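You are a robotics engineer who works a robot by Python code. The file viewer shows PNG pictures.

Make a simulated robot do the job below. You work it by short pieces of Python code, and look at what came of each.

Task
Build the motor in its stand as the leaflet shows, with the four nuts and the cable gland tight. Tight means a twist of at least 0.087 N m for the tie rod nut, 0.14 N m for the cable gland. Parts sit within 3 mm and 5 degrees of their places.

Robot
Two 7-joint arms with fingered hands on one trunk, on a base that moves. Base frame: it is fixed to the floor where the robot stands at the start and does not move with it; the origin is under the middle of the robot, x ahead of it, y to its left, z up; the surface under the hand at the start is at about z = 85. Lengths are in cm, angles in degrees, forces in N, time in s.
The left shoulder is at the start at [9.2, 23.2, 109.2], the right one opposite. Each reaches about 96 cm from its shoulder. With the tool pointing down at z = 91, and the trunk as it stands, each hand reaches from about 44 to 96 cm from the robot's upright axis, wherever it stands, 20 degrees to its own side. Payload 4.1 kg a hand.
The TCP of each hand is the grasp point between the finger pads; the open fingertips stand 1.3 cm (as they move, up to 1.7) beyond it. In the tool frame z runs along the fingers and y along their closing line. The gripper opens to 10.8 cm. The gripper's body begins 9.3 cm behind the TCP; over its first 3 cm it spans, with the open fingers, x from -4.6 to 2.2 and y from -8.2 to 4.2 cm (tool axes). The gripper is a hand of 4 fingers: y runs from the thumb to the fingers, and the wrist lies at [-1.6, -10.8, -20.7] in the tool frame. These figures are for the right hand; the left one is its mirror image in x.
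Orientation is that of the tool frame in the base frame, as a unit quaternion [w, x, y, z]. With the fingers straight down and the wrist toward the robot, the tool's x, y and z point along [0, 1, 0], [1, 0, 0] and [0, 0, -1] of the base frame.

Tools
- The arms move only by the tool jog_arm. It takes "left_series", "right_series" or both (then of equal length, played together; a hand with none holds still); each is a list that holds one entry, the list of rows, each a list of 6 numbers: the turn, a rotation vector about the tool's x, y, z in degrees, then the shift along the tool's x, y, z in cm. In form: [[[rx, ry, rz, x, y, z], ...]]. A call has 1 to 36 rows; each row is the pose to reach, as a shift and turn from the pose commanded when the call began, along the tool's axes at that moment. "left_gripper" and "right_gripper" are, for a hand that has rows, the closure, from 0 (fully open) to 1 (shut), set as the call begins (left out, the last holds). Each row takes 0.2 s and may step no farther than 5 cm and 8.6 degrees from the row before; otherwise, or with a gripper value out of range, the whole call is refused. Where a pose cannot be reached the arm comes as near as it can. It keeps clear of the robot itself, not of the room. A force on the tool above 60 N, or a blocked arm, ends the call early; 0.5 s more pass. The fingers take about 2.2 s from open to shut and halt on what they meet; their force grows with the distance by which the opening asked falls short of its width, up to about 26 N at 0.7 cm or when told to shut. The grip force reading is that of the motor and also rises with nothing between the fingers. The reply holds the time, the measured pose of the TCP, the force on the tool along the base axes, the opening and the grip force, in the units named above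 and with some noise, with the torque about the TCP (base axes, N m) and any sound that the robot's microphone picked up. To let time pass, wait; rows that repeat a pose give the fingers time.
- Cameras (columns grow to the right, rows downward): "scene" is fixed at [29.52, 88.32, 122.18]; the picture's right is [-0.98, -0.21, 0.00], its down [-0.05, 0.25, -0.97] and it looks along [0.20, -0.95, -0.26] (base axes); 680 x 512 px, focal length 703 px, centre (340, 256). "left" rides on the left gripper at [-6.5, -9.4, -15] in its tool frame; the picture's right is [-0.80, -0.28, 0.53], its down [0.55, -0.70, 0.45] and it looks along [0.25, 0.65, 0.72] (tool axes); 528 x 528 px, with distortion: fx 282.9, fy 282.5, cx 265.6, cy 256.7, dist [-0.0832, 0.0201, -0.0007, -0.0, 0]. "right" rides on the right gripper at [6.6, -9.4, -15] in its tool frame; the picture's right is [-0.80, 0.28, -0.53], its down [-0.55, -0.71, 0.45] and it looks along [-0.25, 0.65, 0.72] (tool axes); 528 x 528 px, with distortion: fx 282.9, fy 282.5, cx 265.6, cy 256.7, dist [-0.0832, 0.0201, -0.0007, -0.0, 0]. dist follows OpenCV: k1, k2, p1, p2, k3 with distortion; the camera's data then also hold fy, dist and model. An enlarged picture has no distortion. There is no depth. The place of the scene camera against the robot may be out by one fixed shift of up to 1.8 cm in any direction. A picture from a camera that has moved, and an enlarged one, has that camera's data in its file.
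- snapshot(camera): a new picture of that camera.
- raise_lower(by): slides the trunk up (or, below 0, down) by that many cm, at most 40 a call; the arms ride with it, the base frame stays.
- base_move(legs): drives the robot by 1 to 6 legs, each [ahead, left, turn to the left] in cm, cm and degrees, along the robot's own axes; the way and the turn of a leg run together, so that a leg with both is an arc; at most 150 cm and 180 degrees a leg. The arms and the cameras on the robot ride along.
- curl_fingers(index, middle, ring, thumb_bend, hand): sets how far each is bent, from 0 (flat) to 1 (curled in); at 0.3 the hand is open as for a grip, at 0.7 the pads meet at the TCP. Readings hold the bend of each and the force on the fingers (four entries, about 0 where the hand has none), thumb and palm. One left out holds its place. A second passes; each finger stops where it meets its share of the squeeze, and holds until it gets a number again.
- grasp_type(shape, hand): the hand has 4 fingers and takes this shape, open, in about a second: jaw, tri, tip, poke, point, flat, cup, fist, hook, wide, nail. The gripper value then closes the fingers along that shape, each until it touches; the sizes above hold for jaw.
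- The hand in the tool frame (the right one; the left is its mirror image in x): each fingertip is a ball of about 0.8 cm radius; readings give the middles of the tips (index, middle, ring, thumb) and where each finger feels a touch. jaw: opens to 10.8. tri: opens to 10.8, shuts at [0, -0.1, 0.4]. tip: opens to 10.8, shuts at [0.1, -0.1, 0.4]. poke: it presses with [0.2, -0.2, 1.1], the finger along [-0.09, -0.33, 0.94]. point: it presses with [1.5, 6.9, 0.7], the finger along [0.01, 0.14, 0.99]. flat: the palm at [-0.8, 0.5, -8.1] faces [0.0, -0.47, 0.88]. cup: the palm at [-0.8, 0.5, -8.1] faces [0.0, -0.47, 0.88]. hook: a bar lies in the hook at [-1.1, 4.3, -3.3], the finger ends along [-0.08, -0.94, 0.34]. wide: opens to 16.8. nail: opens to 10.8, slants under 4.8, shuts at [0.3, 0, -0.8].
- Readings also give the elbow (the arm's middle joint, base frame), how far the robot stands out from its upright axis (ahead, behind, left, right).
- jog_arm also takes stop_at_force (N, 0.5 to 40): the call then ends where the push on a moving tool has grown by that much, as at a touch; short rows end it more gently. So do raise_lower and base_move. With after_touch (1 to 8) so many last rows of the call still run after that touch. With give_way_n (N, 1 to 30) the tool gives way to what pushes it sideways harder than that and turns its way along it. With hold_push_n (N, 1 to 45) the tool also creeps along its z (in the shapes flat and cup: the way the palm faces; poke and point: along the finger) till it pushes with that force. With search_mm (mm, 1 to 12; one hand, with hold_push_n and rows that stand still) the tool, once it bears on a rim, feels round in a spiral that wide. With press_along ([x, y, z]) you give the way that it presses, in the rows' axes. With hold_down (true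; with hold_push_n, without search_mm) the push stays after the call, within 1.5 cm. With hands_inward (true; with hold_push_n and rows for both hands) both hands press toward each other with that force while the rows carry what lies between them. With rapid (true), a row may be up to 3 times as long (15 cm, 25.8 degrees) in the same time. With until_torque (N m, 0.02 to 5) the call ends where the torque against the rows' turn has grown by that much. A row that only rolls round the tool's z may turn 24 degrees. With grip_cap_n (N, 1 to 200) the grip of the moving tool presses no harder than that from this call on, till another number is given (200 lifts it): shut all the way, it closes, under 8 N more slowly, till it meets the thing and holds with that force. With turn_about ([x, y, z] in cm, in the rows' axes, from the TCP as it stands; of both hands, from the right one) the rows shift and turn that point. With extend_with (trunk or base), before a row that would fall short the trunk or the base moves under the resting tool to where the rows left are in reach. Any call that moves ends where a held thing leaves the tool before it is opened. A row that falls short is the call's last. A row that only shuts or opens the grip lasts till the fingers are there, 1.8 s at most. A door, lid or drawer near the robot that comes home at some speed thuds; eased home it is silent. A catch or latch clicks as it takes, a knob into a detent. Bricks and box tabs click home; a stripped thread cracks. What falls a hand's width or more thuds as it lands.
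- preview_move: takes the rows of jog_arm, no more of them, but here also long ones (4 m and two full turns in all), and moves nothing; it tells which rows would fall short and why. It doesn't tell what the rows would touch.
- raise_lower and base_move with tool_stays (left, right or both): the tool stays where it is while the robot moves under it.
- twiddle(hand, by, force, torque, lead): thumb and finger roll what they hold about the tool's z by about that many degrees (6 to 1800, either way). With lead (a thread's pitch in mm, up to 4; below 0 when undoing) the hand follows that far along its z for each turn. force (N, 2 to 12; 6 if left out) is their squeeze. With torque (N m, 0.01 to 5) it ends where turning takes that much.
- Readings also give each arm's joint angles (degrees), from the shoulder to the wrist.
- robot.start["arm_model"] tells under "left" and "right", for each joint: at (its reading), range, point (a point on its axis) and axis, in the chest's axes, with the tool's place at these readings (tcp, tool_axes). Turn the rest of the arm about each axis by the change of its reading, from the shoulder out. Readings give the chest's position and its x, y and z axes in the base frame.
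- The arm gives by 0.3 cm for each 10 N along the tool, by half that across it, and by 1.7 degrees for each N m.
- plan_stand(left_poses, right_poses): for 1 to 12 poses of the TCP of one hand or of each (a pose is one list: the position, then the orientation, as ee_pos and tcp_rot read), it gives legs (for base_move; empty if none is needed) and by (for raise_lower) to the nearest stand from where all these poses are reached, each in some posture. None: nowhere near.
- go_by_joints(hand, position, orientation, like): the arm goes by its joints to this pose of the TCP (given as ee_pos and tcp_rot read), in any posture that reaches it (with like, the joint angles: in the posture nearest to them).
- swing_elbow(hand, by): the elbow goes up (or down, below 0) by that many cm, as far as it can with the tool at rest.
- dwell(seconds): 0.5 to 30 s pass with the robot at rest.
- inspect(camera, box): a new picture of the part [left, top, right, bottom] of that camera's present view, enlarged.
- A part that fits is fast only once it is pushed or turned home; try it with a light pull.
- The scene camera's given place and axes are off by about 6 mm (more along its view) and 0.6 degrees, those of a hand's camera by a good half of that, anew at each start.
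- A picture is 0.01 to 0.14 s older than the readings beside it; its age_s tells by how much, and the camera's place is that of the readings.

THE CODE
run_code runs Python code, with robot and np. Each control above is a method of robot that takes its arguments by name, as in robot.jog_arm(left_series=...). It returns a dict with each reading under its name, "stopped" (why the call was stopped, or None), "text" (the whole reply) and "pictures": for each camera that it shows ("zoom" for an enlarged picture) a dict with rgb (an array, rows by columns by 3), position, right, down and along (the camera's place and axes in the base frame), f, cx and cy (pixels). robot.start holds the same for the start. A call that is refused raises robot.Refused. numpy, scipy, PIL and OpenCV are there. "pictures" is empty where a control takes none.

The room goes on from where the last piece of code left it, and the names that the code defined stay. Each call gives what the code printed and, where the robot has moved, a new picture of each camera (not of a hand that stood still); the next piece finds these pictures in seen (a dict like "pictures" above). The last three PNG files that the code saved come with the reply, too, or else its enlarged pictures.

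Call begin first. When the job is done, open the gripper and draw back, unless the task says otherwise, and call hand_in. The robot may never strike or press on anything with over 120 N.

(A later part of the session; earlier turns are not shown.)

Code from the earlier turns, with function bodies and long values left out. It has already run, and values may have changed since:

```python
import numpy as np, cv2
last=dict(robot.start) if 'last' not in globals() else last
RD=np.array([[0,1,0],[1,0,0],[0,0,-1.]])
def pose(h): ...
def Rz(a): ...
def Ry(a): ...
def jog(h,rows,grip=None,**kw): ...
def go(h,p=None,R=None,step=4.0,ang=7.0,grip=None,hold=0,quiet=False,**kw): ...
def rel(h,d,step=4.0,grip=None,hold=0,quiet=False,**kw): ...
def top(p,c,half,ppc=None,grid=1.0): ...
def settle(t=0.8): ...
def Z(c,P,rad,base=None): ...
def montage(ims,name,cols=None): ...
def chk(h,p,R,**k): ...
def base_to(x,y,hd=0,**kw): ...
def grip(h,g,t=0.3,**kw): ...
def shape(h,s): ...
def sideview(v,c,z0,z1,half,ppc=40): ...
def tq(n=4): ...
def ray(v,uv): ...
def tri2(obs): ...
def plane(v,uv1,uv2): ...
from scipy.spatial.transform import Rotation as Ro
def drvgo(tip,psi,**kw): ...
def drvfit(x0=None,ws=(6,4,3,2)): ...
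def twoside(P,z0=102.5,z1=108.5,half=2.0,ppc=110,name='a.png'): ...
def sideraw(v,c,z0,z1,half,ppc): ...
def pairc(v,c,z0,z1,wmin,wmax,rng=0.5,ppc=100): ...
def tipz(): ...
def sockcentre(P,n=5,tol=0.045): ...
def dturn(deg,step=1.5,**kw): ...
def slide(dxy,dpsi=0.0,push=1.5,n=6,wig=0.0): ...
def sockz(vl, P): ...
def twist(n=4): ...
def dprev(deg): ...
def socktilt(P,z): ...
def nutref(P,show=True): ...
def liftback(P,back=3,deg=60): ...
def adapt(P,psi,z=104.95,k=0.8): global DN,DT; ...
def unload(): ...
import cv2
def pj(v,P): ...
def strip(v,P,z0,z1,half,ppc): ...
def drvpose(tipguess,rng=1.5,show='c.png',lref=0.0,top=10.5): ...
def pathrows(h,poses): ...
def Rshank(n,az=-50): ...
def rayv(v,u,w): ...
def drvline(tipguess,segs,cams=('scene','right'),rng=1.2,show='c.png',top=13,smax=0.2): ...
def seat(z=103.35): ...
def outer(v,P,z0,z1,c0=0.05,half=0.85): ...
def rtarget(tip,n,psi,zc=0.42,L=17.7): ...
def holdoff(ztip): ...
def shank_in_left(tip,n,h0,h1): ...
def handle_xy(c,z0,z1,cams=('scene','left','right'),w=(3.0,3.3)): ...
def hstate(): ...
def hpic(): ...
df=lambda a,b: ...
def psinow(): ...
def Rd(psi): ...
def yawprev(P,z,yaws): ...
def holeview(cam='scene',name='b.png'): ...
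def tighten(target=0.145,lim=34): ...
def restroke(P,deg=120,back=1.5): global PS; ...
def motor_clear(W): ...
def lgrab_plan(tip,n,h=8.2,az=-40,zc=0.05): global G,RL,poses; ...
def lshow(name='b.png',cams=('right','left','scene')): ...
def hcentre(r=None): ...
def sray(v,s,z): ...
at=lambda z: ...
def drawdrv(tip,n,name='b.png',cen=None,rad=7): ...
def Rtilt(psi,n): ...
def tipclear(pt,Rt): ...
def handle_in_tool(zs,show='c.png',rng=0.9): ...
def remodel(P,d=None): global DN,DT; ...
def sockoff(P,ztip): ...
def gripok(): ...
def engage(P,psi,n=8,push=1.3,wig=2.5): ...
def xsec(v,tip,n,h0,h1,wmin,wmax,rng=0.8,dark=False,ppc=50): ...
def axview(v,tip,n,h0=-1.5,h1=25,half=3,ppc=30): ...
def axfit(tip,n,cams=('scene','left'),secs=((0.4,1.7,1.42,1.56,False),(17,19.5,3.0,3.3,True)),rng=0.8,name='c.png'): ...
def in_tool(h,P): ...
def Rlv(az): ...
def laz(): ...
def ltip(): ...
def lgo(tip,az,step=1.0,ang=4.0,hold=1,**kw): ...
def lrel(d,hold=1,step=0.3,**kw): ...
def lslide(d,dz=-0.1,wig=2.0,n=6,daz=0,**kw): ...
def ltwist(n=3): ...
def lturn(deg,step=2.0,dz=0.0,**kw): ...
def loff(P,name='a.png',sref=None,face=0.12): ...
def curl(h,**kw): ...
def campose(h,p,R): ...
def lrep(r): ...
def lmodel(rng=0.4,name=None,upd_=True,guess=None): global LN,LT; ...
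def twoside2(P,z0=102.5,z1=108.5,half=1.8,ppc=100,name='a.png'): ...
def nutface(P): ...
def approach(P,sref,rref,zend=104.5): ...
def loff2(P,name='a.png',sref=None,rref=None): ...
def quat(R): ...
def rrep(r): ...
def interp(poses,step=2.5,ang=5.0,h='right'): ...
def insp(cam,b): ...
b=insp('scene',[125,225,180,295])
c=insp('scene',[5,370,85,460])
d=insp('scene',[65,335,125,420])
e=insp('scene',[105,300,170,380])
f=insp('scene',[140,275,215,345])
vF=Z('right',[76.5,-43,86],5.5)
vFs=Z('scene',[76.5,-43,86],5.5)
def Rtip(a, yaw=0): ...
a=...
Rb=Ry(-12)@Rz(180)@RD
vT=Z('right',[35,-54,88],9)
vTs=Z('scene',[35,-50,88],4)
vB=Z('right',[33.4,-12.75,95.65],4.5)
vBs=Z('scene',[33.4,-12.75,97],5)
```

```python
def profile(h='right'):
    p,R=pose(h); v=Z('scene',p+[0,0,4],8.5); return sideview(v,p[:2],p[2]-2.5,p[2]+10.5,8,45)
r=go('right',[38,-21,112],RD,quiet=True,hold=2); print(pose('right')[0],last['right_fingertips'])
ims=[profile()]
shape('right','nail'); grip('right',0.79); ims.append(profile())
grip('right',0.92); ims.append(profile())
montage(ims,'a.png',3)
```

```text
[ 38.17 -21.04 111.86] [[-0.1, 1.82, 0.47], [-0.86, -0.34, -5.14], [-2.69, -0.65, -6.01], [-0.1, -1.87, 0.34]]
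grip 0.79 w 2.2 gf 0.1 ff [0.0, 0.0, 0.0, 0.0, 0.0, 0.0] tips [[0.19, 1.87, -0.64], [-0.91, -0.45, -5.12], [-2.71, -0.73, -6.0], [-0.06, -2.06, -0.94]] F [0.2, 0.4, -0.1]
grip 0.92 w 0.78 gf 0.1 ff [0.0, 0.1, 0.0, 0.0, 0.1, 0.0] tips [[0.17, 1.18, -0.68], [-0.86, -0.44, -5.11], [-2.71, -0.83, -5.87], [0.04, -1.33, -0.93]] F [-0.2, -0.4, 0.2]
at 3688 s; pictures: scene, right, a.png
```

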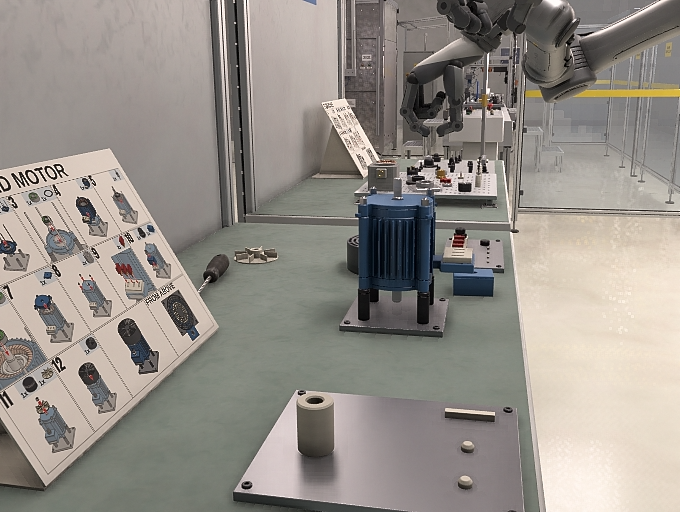

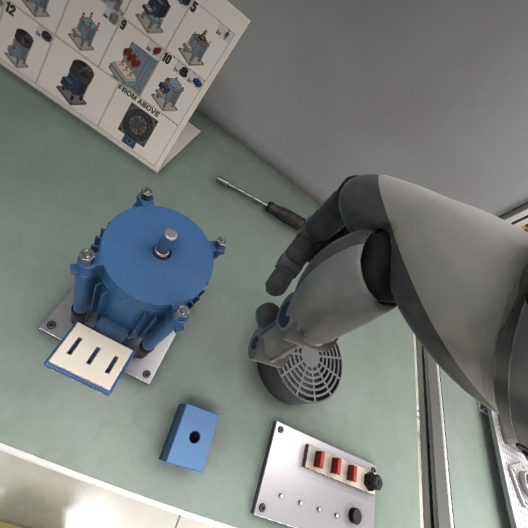

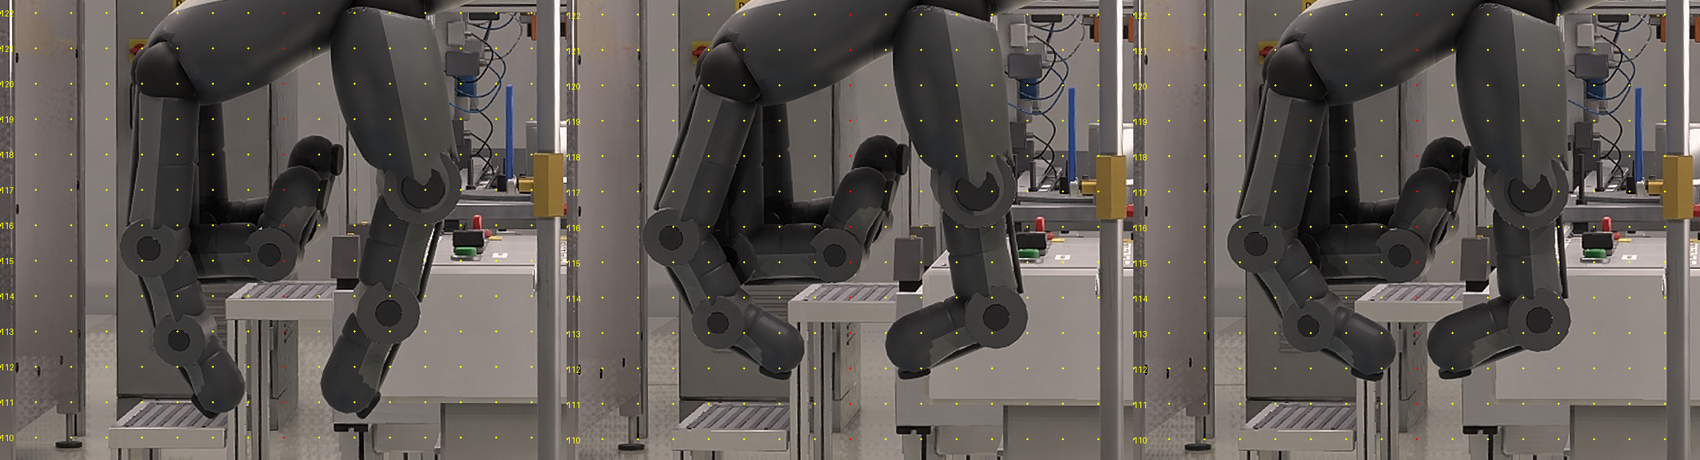

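```python
shape('right','tip')
RJ=Rtip(35,0.7); PB=np.array([0.0,-0.08,0.42])
def boxpts(c,d,R=np.eye(3)):
    s=np.array([[x,y,z] for x in (-1,1) for y in (-1,1) for z in (-1,1)])*np.array(d)/2; P=np.array(c)+s@R.T
    return [np.array([P[i],P[j]]) for i in range(8) for j in range(i+1,8) if bin(i^j).count('1')==1]
def draw(v,segs,col=(255,255,0),g=0.8,im=None):
    o=np.clip(255*(v['rgb']/255.)**g,0,255).astype(np.uint8) if im is None else im
    for s in segs:
        u=pj(v,np.array(s)); cv2.polylines(o,[np.round(u*16).astype(np.int32)],False,col,1,cv2.LINE_AA,4)
    return o
JA=np.array([35.07,-48.2,88.4])
r=go('right',[36,-40,108],Rtip(20),step=3.5,ang=7,grip=0.78,quiet=True)
r=go('right',JA+[0,0,3.0]-RJ@PB,RJ,step=3,ang=7,hold=2)
vr=Z('right',JA,3); vs=Z('scene',JA+[0,0,1],3.5)
montage([draw(v,boxpts(JA-[0,0,0.72],[2.2,0.8,1.44])) for v in (vr,vs)],'a.png',2)
print(last['right_fingertips'])
```

```text
right p [ 35.15 -48.27  91.65] z [ 0.57  0.   -0.82] y [-0.01  1.   -0.01] F [0.9, 0.2, -0.2] T [0.0, 0.04, 0.0] w 2.3 gf 0.0 ff [0.1, 0.0, 0.0, 0.0, 0.1, 0.0] stop: None
[[-0.01, 1.91, 0.35], [-0.86, -0.44, -5.11], [-2.71, -0.83, -5.87], [-0.09, -2.04, 0.33]]
at 3695 s; pictures: scene, right, a.png
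```

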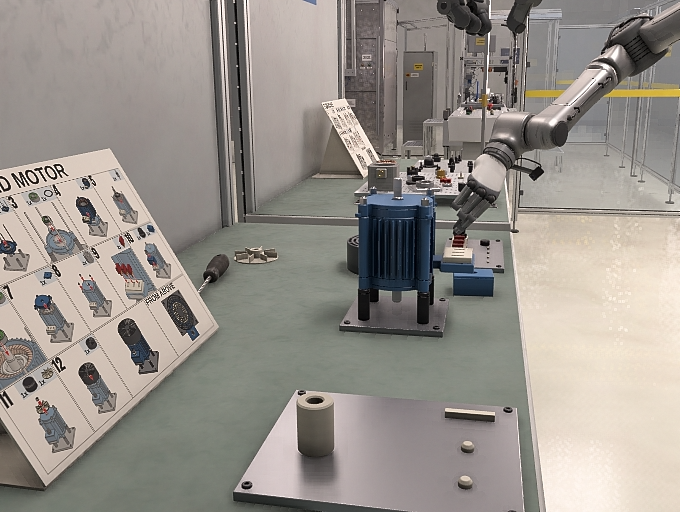

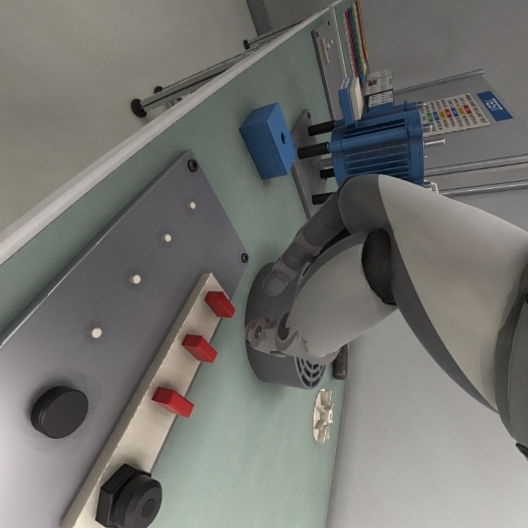

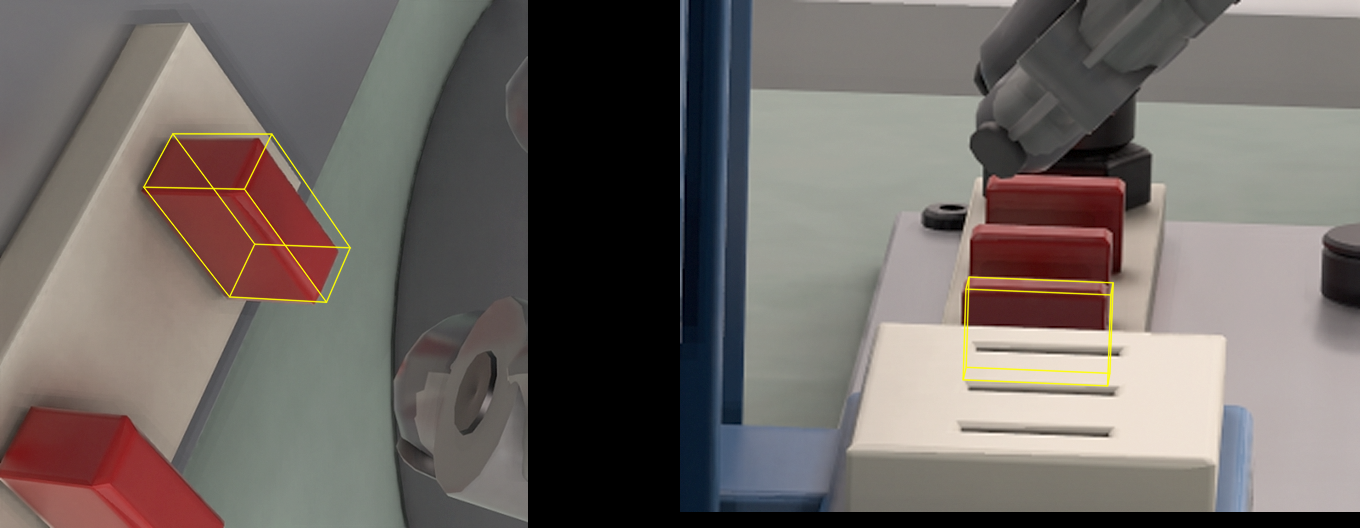

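```python
def rrep(r): print('p',r['right_ee_pos'],'ff',r['right_finger forces'],'w',r['right_gripper_width'],'tips',[r['right_fingertips'][i] for i in (0,3)],'touch',[t for t in (r.get('right_touch') or []) if t],'F',r['right_wrist_force'],r['stopped'],r.get('sound') or r.get('heard') or '', 'REACH' if 'out of reach' in r['text'] else '')
JA=np.array([35.12,-48.2,88.32])
r=go('right',JA+[0,0,-0.45]-RJ@PB,RJ,step=0.6,grip=0.83,hold=2,quiet=True,stop_at_force=3); rrep(r)
r=jog('right',[[0]*6],grip=1.0,grip_cap_n=6); r=settle(0.6); rrep(r)
vr=Z('right',JA,3); vs=Z('scene',JA+[0,0,1],3.5)
montage([draw(v,boxpts(JA-[0,0,0.7],[2.2,0.8,1.4])) for v in (vr,vs)],'a.png',2)
```

```text
p [34.62, -48.01, 88.32] ff [0.1, 0.1, 0.1, 0.1, 0.0, 0.1] w 1.99 tips [[0.0, 1.54, 0.4], [-0.13, -1.74, 0.34]] touch [] F [0.0, -0.5, 0.0] None  
p [34.68, -48.18, 88.43] ff [4.3, 0.0, 0.0, 0.1, 5.7, 0.0] w 0.6 tips [[0.17, 0.94, 0.41], [0.13, -1.0, 0.26]] touch [[0.14, 0.43, 0.3], [0.03, -0.34, 0.48]] F [-1.0, -1.6, -0.1] None
at 3699 s; pictures: scene, right, a.png
```

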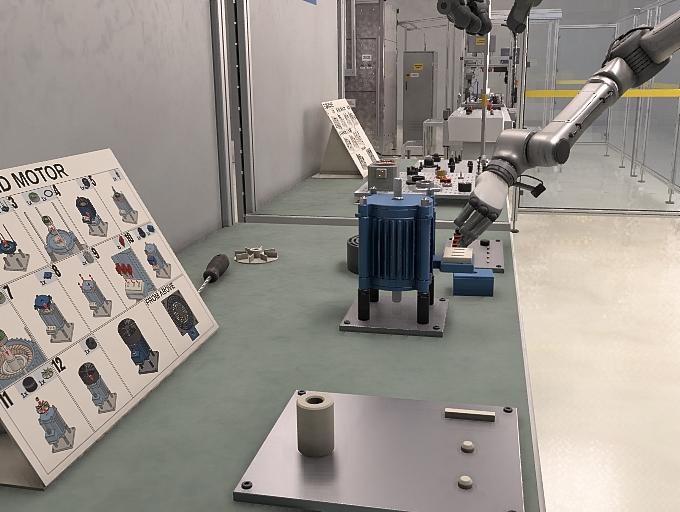

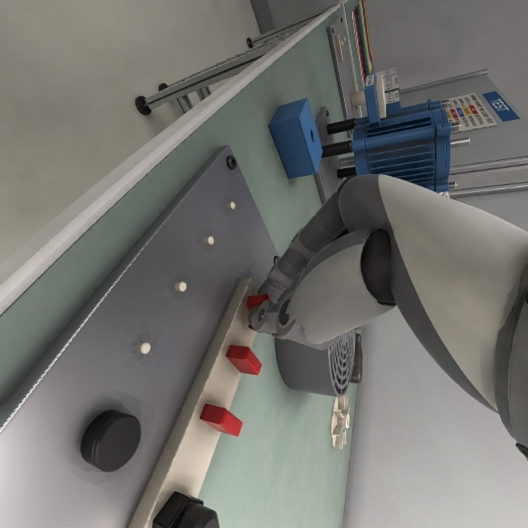

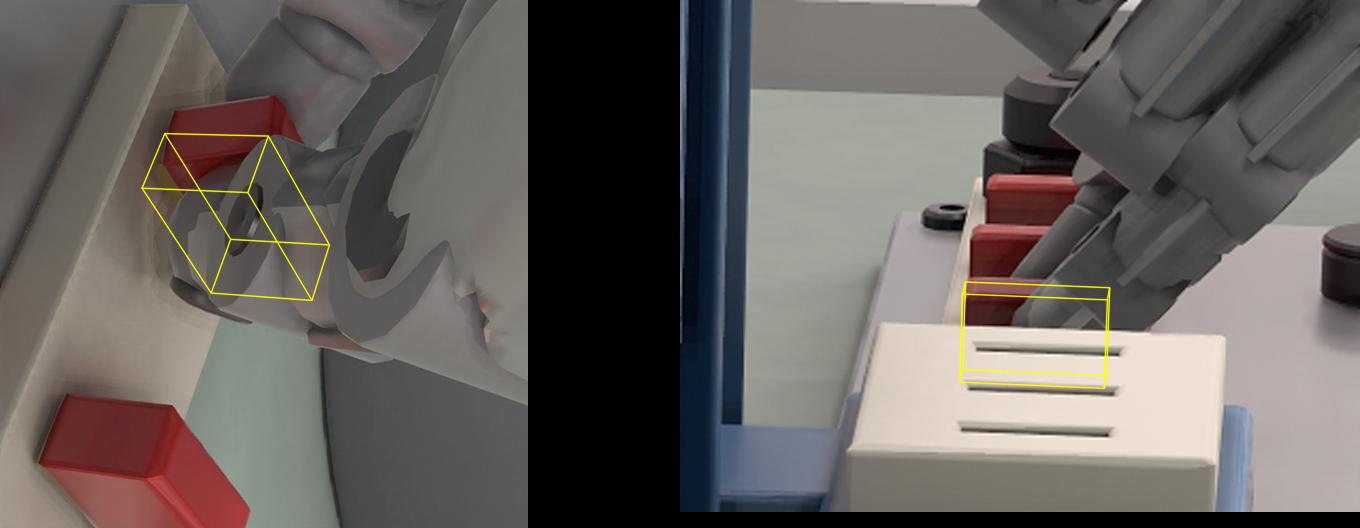

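```python
r=jog('right',[[0]*6],grip=0.84); r=rel('right',[0.28,-0.28,-0.15],step=0.15,hold=2,quiet=True); rrep(r)
vr0=Z('right',JA,3); vs0=Z('scene',JA+[0,0,1],3.5)
r=jog('right',[[0]*6],grip=1.0,grip_cap_n=6); r=settle(0.6); rrep(r)
vr=Z('right',JA,3); vs=Z('scene',JA+[0,0,1],3.5)
montage([draw(v,boxpts(JA-[0,0,0.7],[2.2,0.8,1.4])) for v in (vr0,vr,vs)],'a.png',3)
```

```text
p [34.89, -48.53, 88.18] ff [0.2, 0.0, 0.1, 0.1, 0.0, 0.0] w 1.86 tips [[-0.02, 1.6, 0.4], [0.04, -1.69, 0.3]] touch [] F [0.5, -0.5, -0.5] None  
p [35.03, -48.42, 88.26] ff [9.7, 0.0, 0.0, 0.1, 6.0, 0.0] w 0.27 tips [[0.22, 0.82, 0.54], [0.18, -1.05, 0.28]] touch [[0.29, 0.52, 0.79], [0.03, -0.44, 0.31]] F [0.4, 0.5, 3.3] None
at 3704 s; pictures: scene, right, a.png
```

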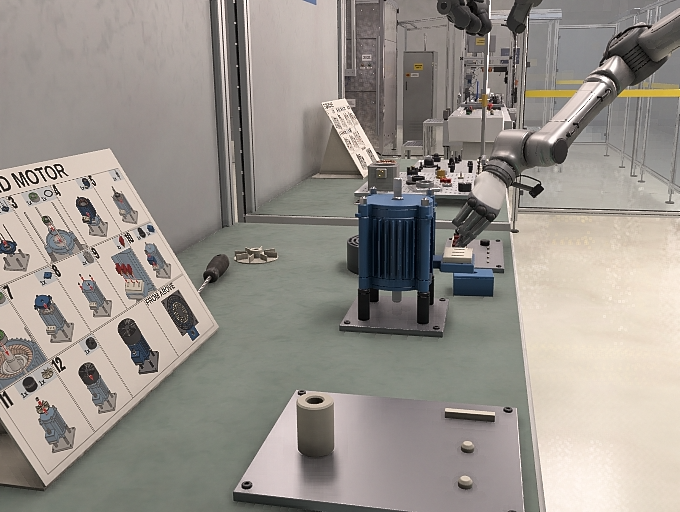

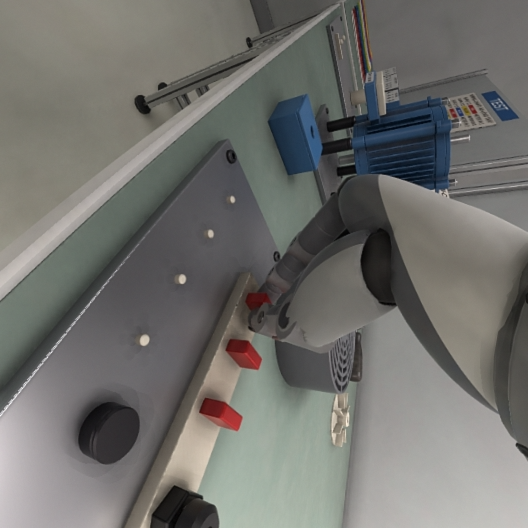

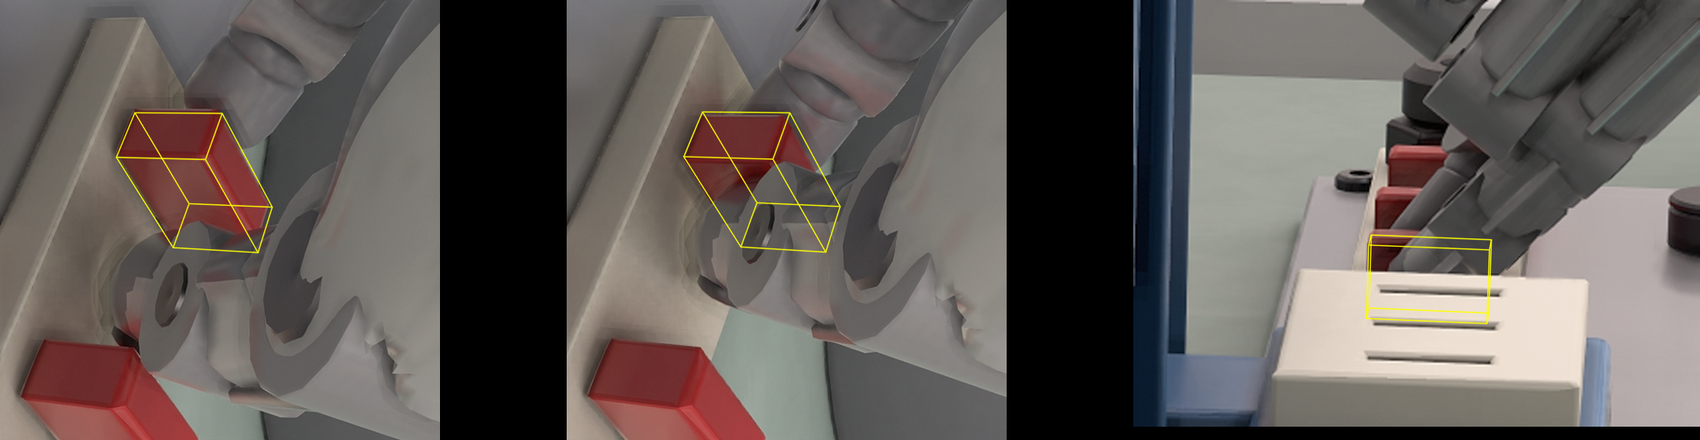

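```python
r=rel('right',[0,0,1.4],step=0.25,quiet=True,stop_at_force=8); rrep(r)
r=rel('right',[0,0,3],step=1,hold=2,quiet=True); rrep(r)
p,R=pose('right'); c=p+R@PB
vr=Z('right',c-[0,0,0.7],2.5); vs=Z('scene',c-[0,0,0.7],2.5)
montage([draw(vr,[]),draw(vs,[]),sideview(vs,c,c[2]-2.6,c[2]+1.2,2,130)],'a.png',3); print(c)
```

```text
p [34.93, -48.36, 89.49] ff [3.1, 0.0, 0.0, 0.0, 3.0, 0.0] w 0.33 tips [[0.17, 0.84, 0.55], [0.0, -1.1, 0.32]] touch [[0.07, 0.24, 0.51], [0.04, -0.5, 0.28]] F [-0.4, 0.9, 0.0] None  
p [35.04, -48.3, 92.58] ff [3.1, 0.0, 0.0, 0.0, 3.1, 0.0] w 0.33 tips [[0.17, 0.84, 0.55], [0.0, -1.1, 0.32]] touch [[0.08, 0.33, 0.48], [0.08, -0.54, 0.26]] F [0.4, -0.8, 0.1] None  
[ 35.28 -48.38  92.24]
at 3707 s; pictures: scene, right, a.png
```

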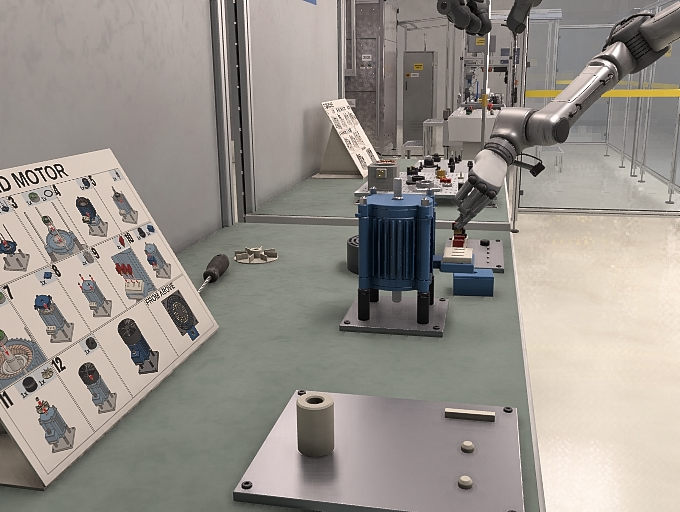

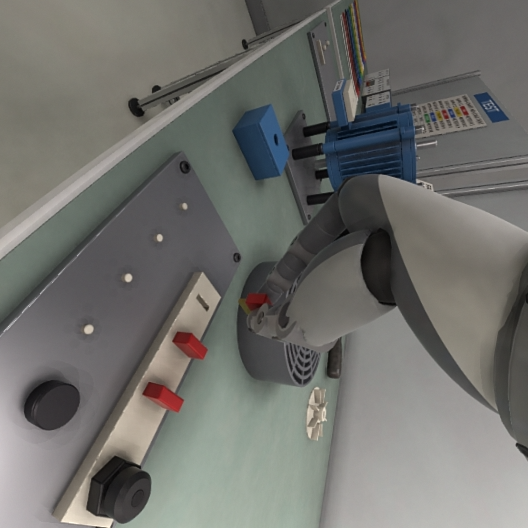

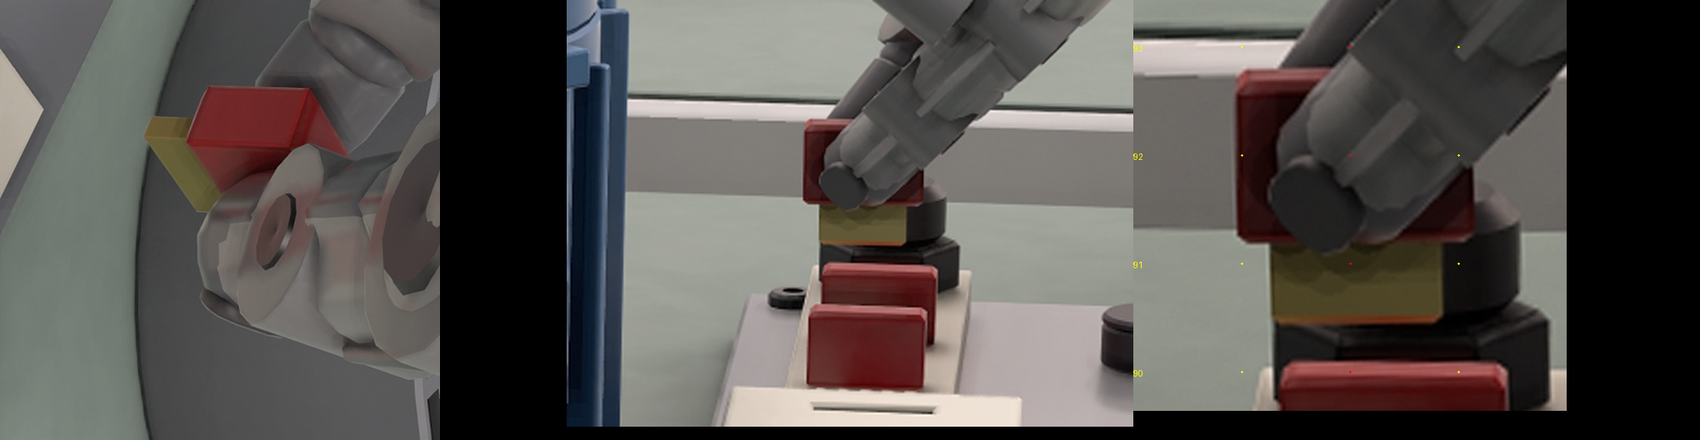

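```python
from scipy.optimize import minimize
def grads(v,s=1.2,log=True):
    im=v['rgb'].astype(np.float32); im=np.log(im+15) if log else im/60
    im=cv2.GaussianBlur(im,(0,0),s); return cv2.Sobel(im,-1,1,0)/8,cv2.Sobel(im,-1,0,1)/8
def samp(v,segs,dens=12):
    U=[];N=[]
    for s in segs:
        s=np.array(s)
        for a,b in zip(s[:-1],s[1:]):
            n=max(1,int(np.linalg.norm(b-a)*dens)); f=(np.arange(n)+0.5)/n
            if n>3: f=0.08+0.84*f
            u=pj(v,a+f[:,None]*(b-a)); e=pj(v,np.array([a,b])); t=e[1]-e[0]; L=np.linalg.norm(t)
            if L<1e-6: continue
            U.append(u); N.append(np.tile([-t[1]/L,t[0]/L],(n,1)))
    return np.vstack(U),np.vstack(N)
def escore(G,U,N,clip=0.06):
    U=U.astype(np.float32); sh=U.shape[:-1]; X=U[...,0].reshape(-1,U.shape[-2]); Y=U[...,1].reshape(-1,U.shape[-2])
    gx=cv2.remap(G[0],X,Y,cv2.INTER_LINEAR); gy=cv2.remap(G[1],X,Y,cv2.INTER_LINEAR)
    g=np.sqrt(((gx*N[:,0,None]+gy*N[:,1,None])**2).sum(-1)); return np.sqrt(np.minimum(g,clip)).mean(-1)
def eshift(v,segs,rng=0.35,G=None,clip=0.06):
    G=G or grads(v); U,N=samp(v,segs); c=np.mean(np.vstack(segs),0); dist=(c-np.array(v['position']))@np.array(v['along']); ppc=v['f']/dist
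    m=int(rng*ppc); st=max(1,m//20); S=np.array([[i,j] for i in range(-m,m+1,st) for j in range(-m,m+1,st)],float)
    sc=escore(G,U[None]+S[:,None,:],N,clip); s0=S[sc.argmax()]
    S=s0+np.array([[i,j] for i in np.arange(-st,st+.1,0.5) for j in np.arange(-st,st+.1,0.5)]); sc=escore(G,U[None]+S[:,None,:],N,clip); s=S[sc.argmax()]
    return (s[0]*np.array(v['right'])+s[1]*np.array(v['down']))/ppc, float(sc.max())
def solve_shifts(vs,ds,c):
    A=[];b=[]
    for v,d in zip(vs,ds):
        r_=np.array(c)-np.array(v['position']); r_/=np.linalg.norm(r_); M=np.eye(3)-np.outer(r_,r_); A.append(M); b.append(M@d)
    A=np.vstack(A); b=np.concatenate(b); x=np.linalg.lstsq(A,b,rcond=None)[0]; return x,float(np.linalg.norm(A@x-b))
BL,BT,BH,JL,JT,JH=0.8,0.15,0.8,1.1,0.4,2.25
def jsegs(cam):
    if cam=='right':
        return [np.array(s,float) for s in ([[-JL,-JT,BH],[-JL,JT,BH],[-JL,JT,JH],[-JL,-JT,JH],[-JL,-JT,BH]],[[-BL,BT,0.5],[-BL,BT,0],[-BL,-BT,0],[0.7,-BT,0]],[[-BL,-BT,0],[-BL,-BT,0.55]],[[-JL,-JT,BH],[-0.2,-JT,BH]],[[-JL,JT,JH],[0.2,JT,JH]])]
    return [np.array(s,float) for s in ([[BL,BT,0.7],[BL,BT,0],[-BL,BT,0],[-BL,BT,0.7]],[[0.7,JT,BH],[JL,JT,BH],[JL,JT,JH]],[[JL,-JT,JH],[0.5,-JT,JH]],[[-0.8,JT,BH],[-JL,JT,BH],[-JL,JT,BH+0.4]])]
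def place(segs,p,R): return [p+s@R.T for s in segs]
def jfit(pJ,RJ_,rng=0.35,rot=True,cams=('right','scene')):
    vs=[Z(c,pJ+[0,0,0.8],2.6) for c in cams]; Gs=[grads(v) for v in vs]
    def ev(rv,rg,p0):
        R=Ro.from_rotvec(np.radians(rv)).as_matrix()@RJ_; out=[]
        for c,v,G,p_ in zip(cams,vs,Gs,p0): out.append(eshift(v,place(jsegs(c),p_+RJ_[:,2]*1.2-R[:,2]*1.2,R),rg,G))
        return R,out
    R,out=ev(np.zeros(3),rng,[pJ]*2); p0=[pJ+o[0] for o in out]; rv=np.zeros(3)
    if rot:
        for st in (4,2,1):
            for ax in (0,1,2,0,1,2):
                cand=[rv+np.eye(3)[ax]*k*st for k in (-1,0,1)]; sc=[sum(o[1] for o in ev(c_,0.12,p0)[1])-0.0001*np.linalg.norm(c_) for c_ in cand]; rv=cand[int(np.argmax(sc))]
    R,out=ev(rv,0.12,p0); ps=[p_+RJ_[:,2]*1.2-R[:,2]*1.2+o[0] for p_,o in zip(p0,out)]
    x,res=solve_shifts(vs,[p_-pJ for p_ in ps],pJ)
    jfit.ims=[draw(v,place(jsegs(c),p_,R)) for c,v,p_ in zip(cams,vs,ps)]; jfit.vs=vs; jfit.ps=ps
    print('jumper',pJ+x,'res %.2f'%res,'rot',np.degrees(Ro.from_matrix(R).as_rotvec()),[round(o[1],3) for o in out]); return pJ+x,R
pJ,RJ_=jfit(np.array([35.22,-48.1,90.5]),Rz(0.7)); montage(jfit.ims,'a.png',2)
```

```text
jumper [ 35.24 -48.3   90.5 ] res 0.01 rot [ 0.   0.  -0.3] [0.232, 0.245]
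at 3707 s; pictures: a.png
```

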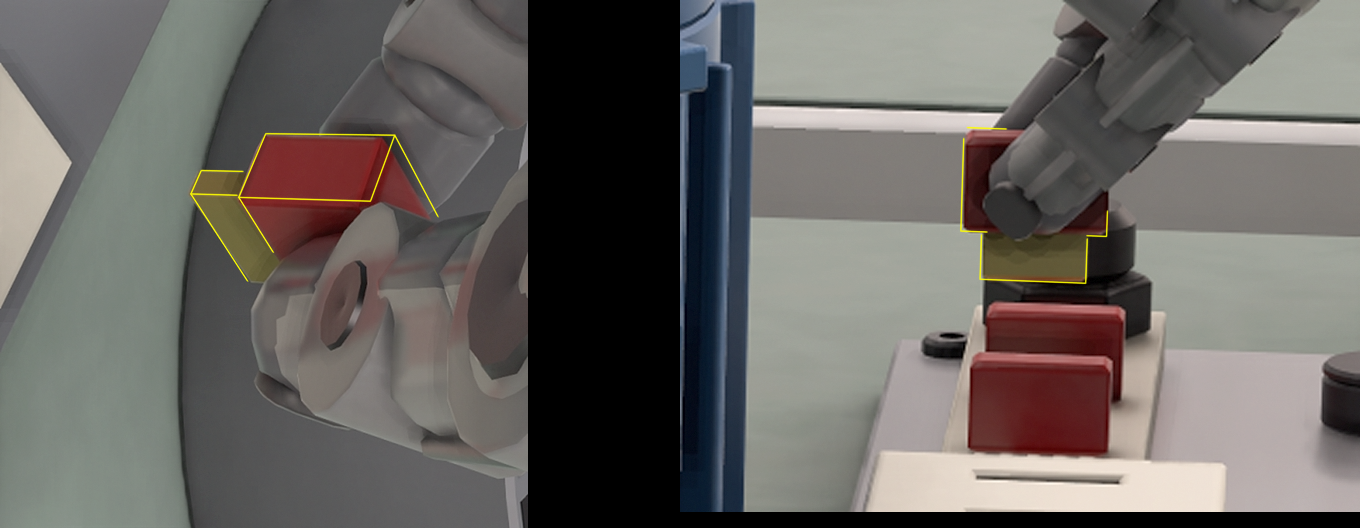

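```python
JH=2.2
p,R=pose('right'); JTp=R.T@(pJ-p); JRt=R.T@RJ_; print(JTp)
TBc=np.array([33.41,-12.82,95.65]); TBR=Rz(0.7)
def slot(k): return TBc+TBR@np.array([0,1.9*k,0])
def rect(c,a,b,R=np.eye(3)): return np.array(c)+np.array([[-a,-b,0],[a,-b,0],[a,b,0],[-a,b,0],[-a,-b,0]])@R.T
def tbsegs(ks=(-1,0,1)): return [rect(slot(k),0.87,0.23,TBR) for k in ks]+[rect(TBc,2.02,2.93,TBR)]
def jnow():
    p,R=pose('right'); return p+R@JTp,R@JRt
def jgo(tip,Rj=None,**kw):
    Rj=TBR if Rj is None else Rj; R=Rj@JRt.T; kw.setdefault('quiet',True); return go('right',np.array(tip)-R@JTp,R,**kw)
r=jgo([32,-44,100],step=3); r=jgo([31,-16,99.5],step=3.5); r=jgo(slot(-1)+[0,0,1.3],step=1,hold=2); rrep(r)
def jrel(k,rot=False,ks=(-1,0,1),rng=0.35):
    global JTp,JRt
    pJ,Rj=jfit(*jnow(),rot=rot,rng=rng); p,R=pose('right'); JTp=R.T@(pJ-p); JRt=R.T@Rj
    vs=[Z(c,TBc,4.2) for c in ('right','scene')]; sh=[eshift(v,tbsegs(ks),0.5,clip=0.04) for v in vs]
    x,res=solve_shifts(vs,[p_-(slot(k)+s[0]) for p_,s in zip(jfit.ps,sh)],slot(k))
    ims=[draw(v,[q+s[0] for q in tbsegs(ks)],(0,255,255),im=i) for v,s,i in zip(jfit.vs,sh,jfit.ims)]; montage(ims,'a.png',2)
    print('  blade - slot',x,'res %.2f'%res,'block shifts',[np.round(s[0],2) for s in sh]); return x
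x=jrel(-1,rot=True)
```

```text
[1.03 0.   1.81]
p [33.11, -14.91, 98.6] ff [3.0, 0.0, 0.1, 0.0, 3.1, 0.0] w 0.36 tips [[0.12, 1.0, 0.47], [-0.03, -1.21, 0.41]] touch [[0.16, 0.29, 0.49], [0.07, -0.55, 0.28]] F [-0.9, -0.9, 0.0] None  
jumper [ 33.38 -14.78  96.59] res 0.10 rot [-1.9  -0.09  4.93] [0.235, 0.245]
  blade - slot [-0.05 -0.07  0.93] res 0.02 block shifts [array([-0.04,  0.02, -0.03]), array([ 0.04, -0.  ,  0.05])]
at 3713 s; pictures: scene, right, a.png
```

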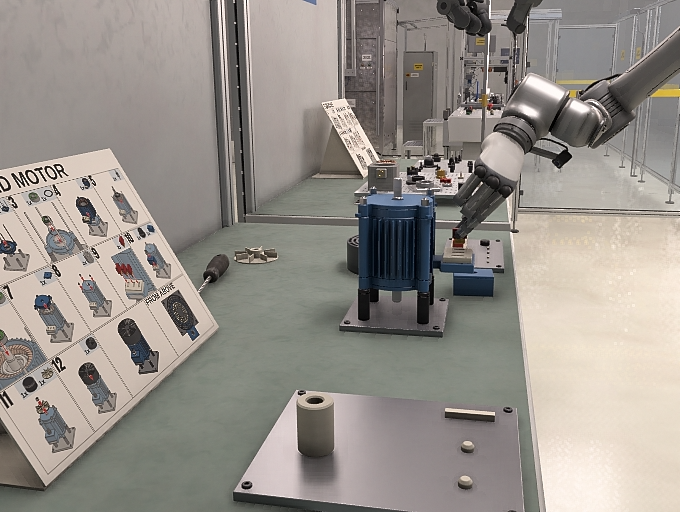

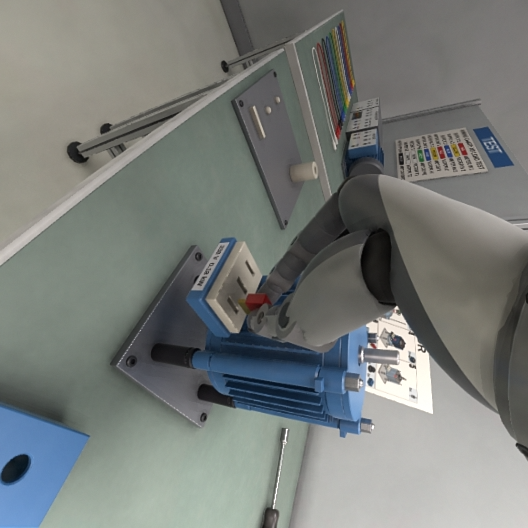

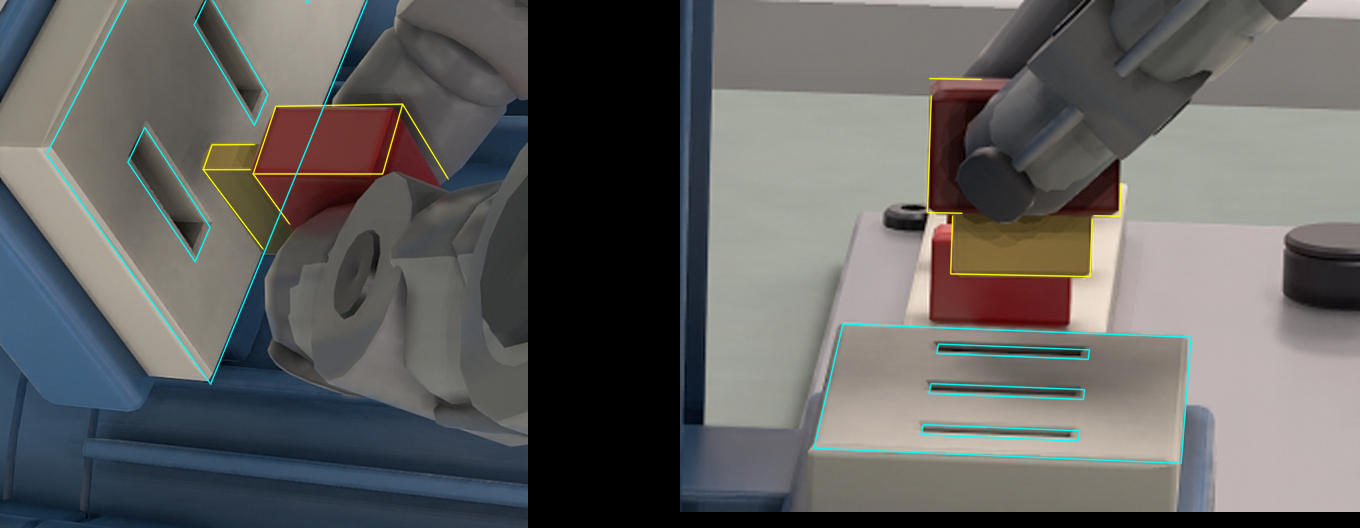

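```python
def rmove(d,rot=(0,0,0),about=None,step=0.3,ang=2.0,hold=1,**kw):
    R=pose('right')[1]; d=np.array(d,float); rot=np.array(rot,float); N=int(max(1,np.ceil(np.linalg.norm(d)/step),np.ceil(np.linalg.norm(rot)/ang)))
    rows=[[float(a) for a in np.r_[R.T@rot,R.T@d]*(i+1)/N] for i in range(N)]
    if about is not None and np.linalg.norm(rot)>0: kw['turn_about']=[float(a) for a in about]
    return jog('right',rows+[rows[-1]]*hold,**kw)
r=rmove([0.04,0.06,-0.35],rot=[1.5,0,-3.8],about=JTp); x=jrel(-1,rot=True,rng=0.25)
r=rmove([-x[0]*0.9,-x[1]*0.9,0.25-x[2]]); x=jrel(-1,rng=0.25); rrep(r)
```

```text
jumper [ 33.37 -14.58  96.44] res 0.01 rot [1.2  0.03 1.08] [0.234, 0.245]
  blade - slot [-0.12 -0.01  0.69] res 0.04 block shifts [array([0.  , 0.11, 0.17]), array([ 0.04, -0.  ,  0.05])]
jumper [ 33.44 -14.64  95.91] res 0.15 rot [ 1.2  -0.07  1.08] [0.233, 0.245]
  blade - slot [0.02 0.02 0.26] res 0.03 block shifts [array([-0.09,  0.06, -0.05]), array([ 0.04, -0.  ,  0.05])]
p [33.33, -14.76, 97.99] ff [3.1, 0.1, 0.1, 0.0, 3.1, 0.0] w 0.36 tips [[0.12, 1.0, 0.47], [-0.03, -1.21, 0.41]] touch [[0.13, 0.23, 0.49], [0.08, -0.43, 0.31]] F [-0.5, 0.8, 0.1] None
at 3715 s; pictures: scene, right, a.png
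```

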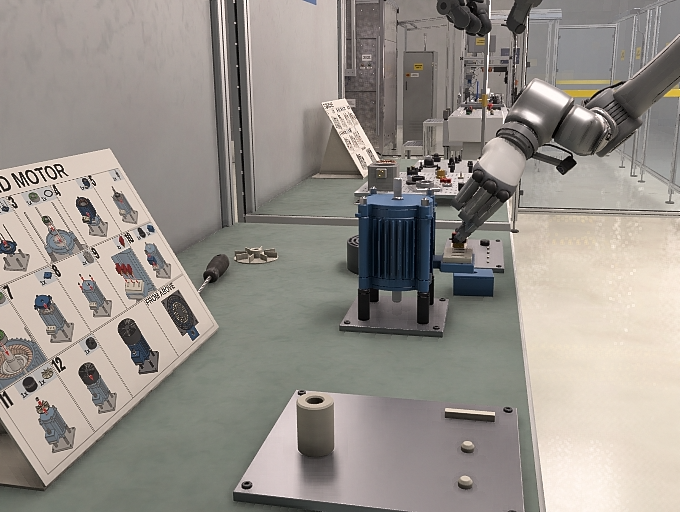

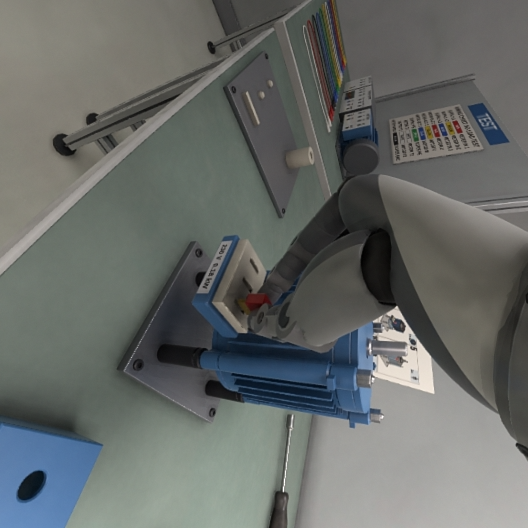

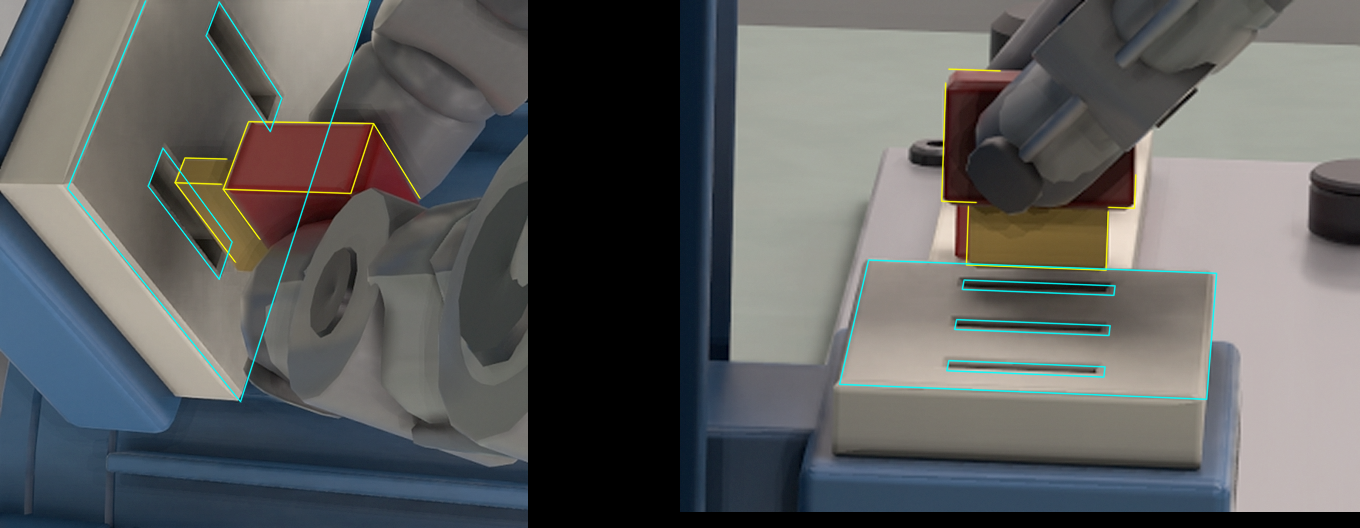

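```python
r=rmove([-0.01,-0.01,-0.58],step=0.1,hold=0,stop_at_force=2.0); r=settle(0.6); rrep(r); print(r['right_mean force'])
def jlook(k,name='a.png',extra=[]):
    c=slot(k)+[0,0,0.8]; montage([draw(Z(cm,c,2.6),extra) for cm in ('right','scene')],name,2)
jlook(-1)
```

```text
p [33.16, -14.82, 97.39] ff [3.3, 0.0, 0.1, 0.0, 2.9, 0.0] w 0.36 tips [[0.12, 1.0, 0.47], [-0.03, -1.21, 0.41]] touch [[0.15, 0.3, 0.52], [0.05, -0.49, 0.29]] F [-0.5, 0.4, -0.6] None  
[-0.04, 0.77, 0.0]
at 3717 s; pictures: scene, right, a.png
```

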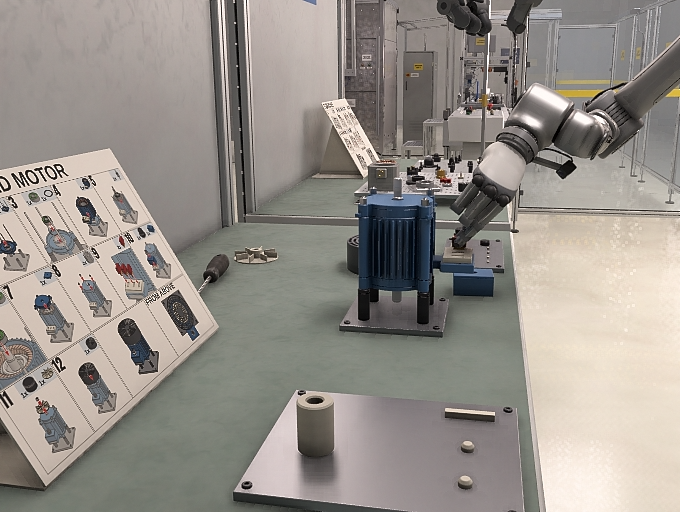

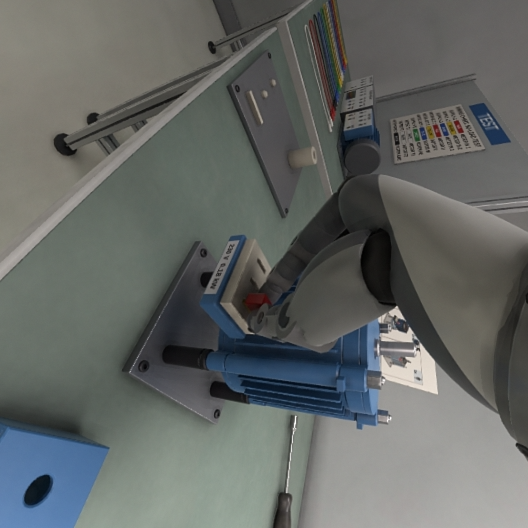

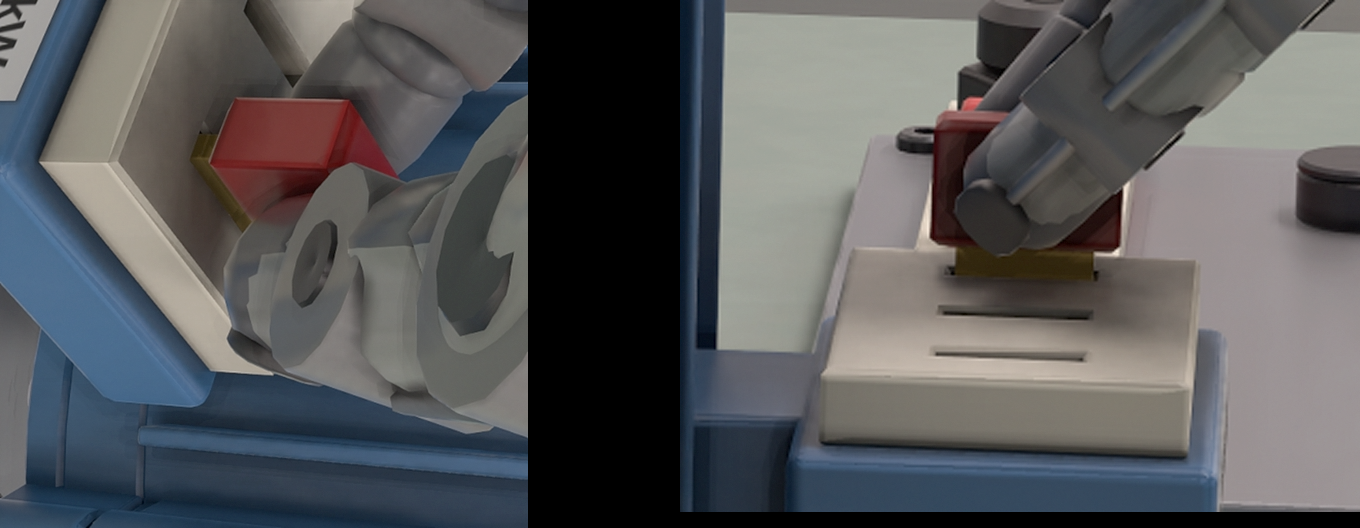

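```python
r=jog('right',[[0]*6],grip=0.86); r=settle(0.6); rrep(r)
r=rmove([-0.6,0,2.0],step=0.5); rrep(r)
jlook(-1,extra=boxpts(slot(-1)+[0,0,0.7],[2.2,0.8,1.4],TBR))
```

```text
p [33.16, -14.83, 97.4] ff [0.1, 0.1, 0.0, 0.0, 0.0, 0.1] w 1.32 tips [[-0.02, 1.53, 0.47], [0.02, -1.64, 0.3]] touch [] F [0.0, -0.2, 0.0] None  
p [32.62, -14.77, 99.33] ff [0.1, 0.0, 0.0, 0.0, 0.1, 0.0] w 1.32 tips [[-0.02, 1.53, 0.47], [0.02, -1.64, 0.3]] touch [] F [-0.1, -0.3, 0.1] None
at 3721 s; pictures: scene, right, a.png
```

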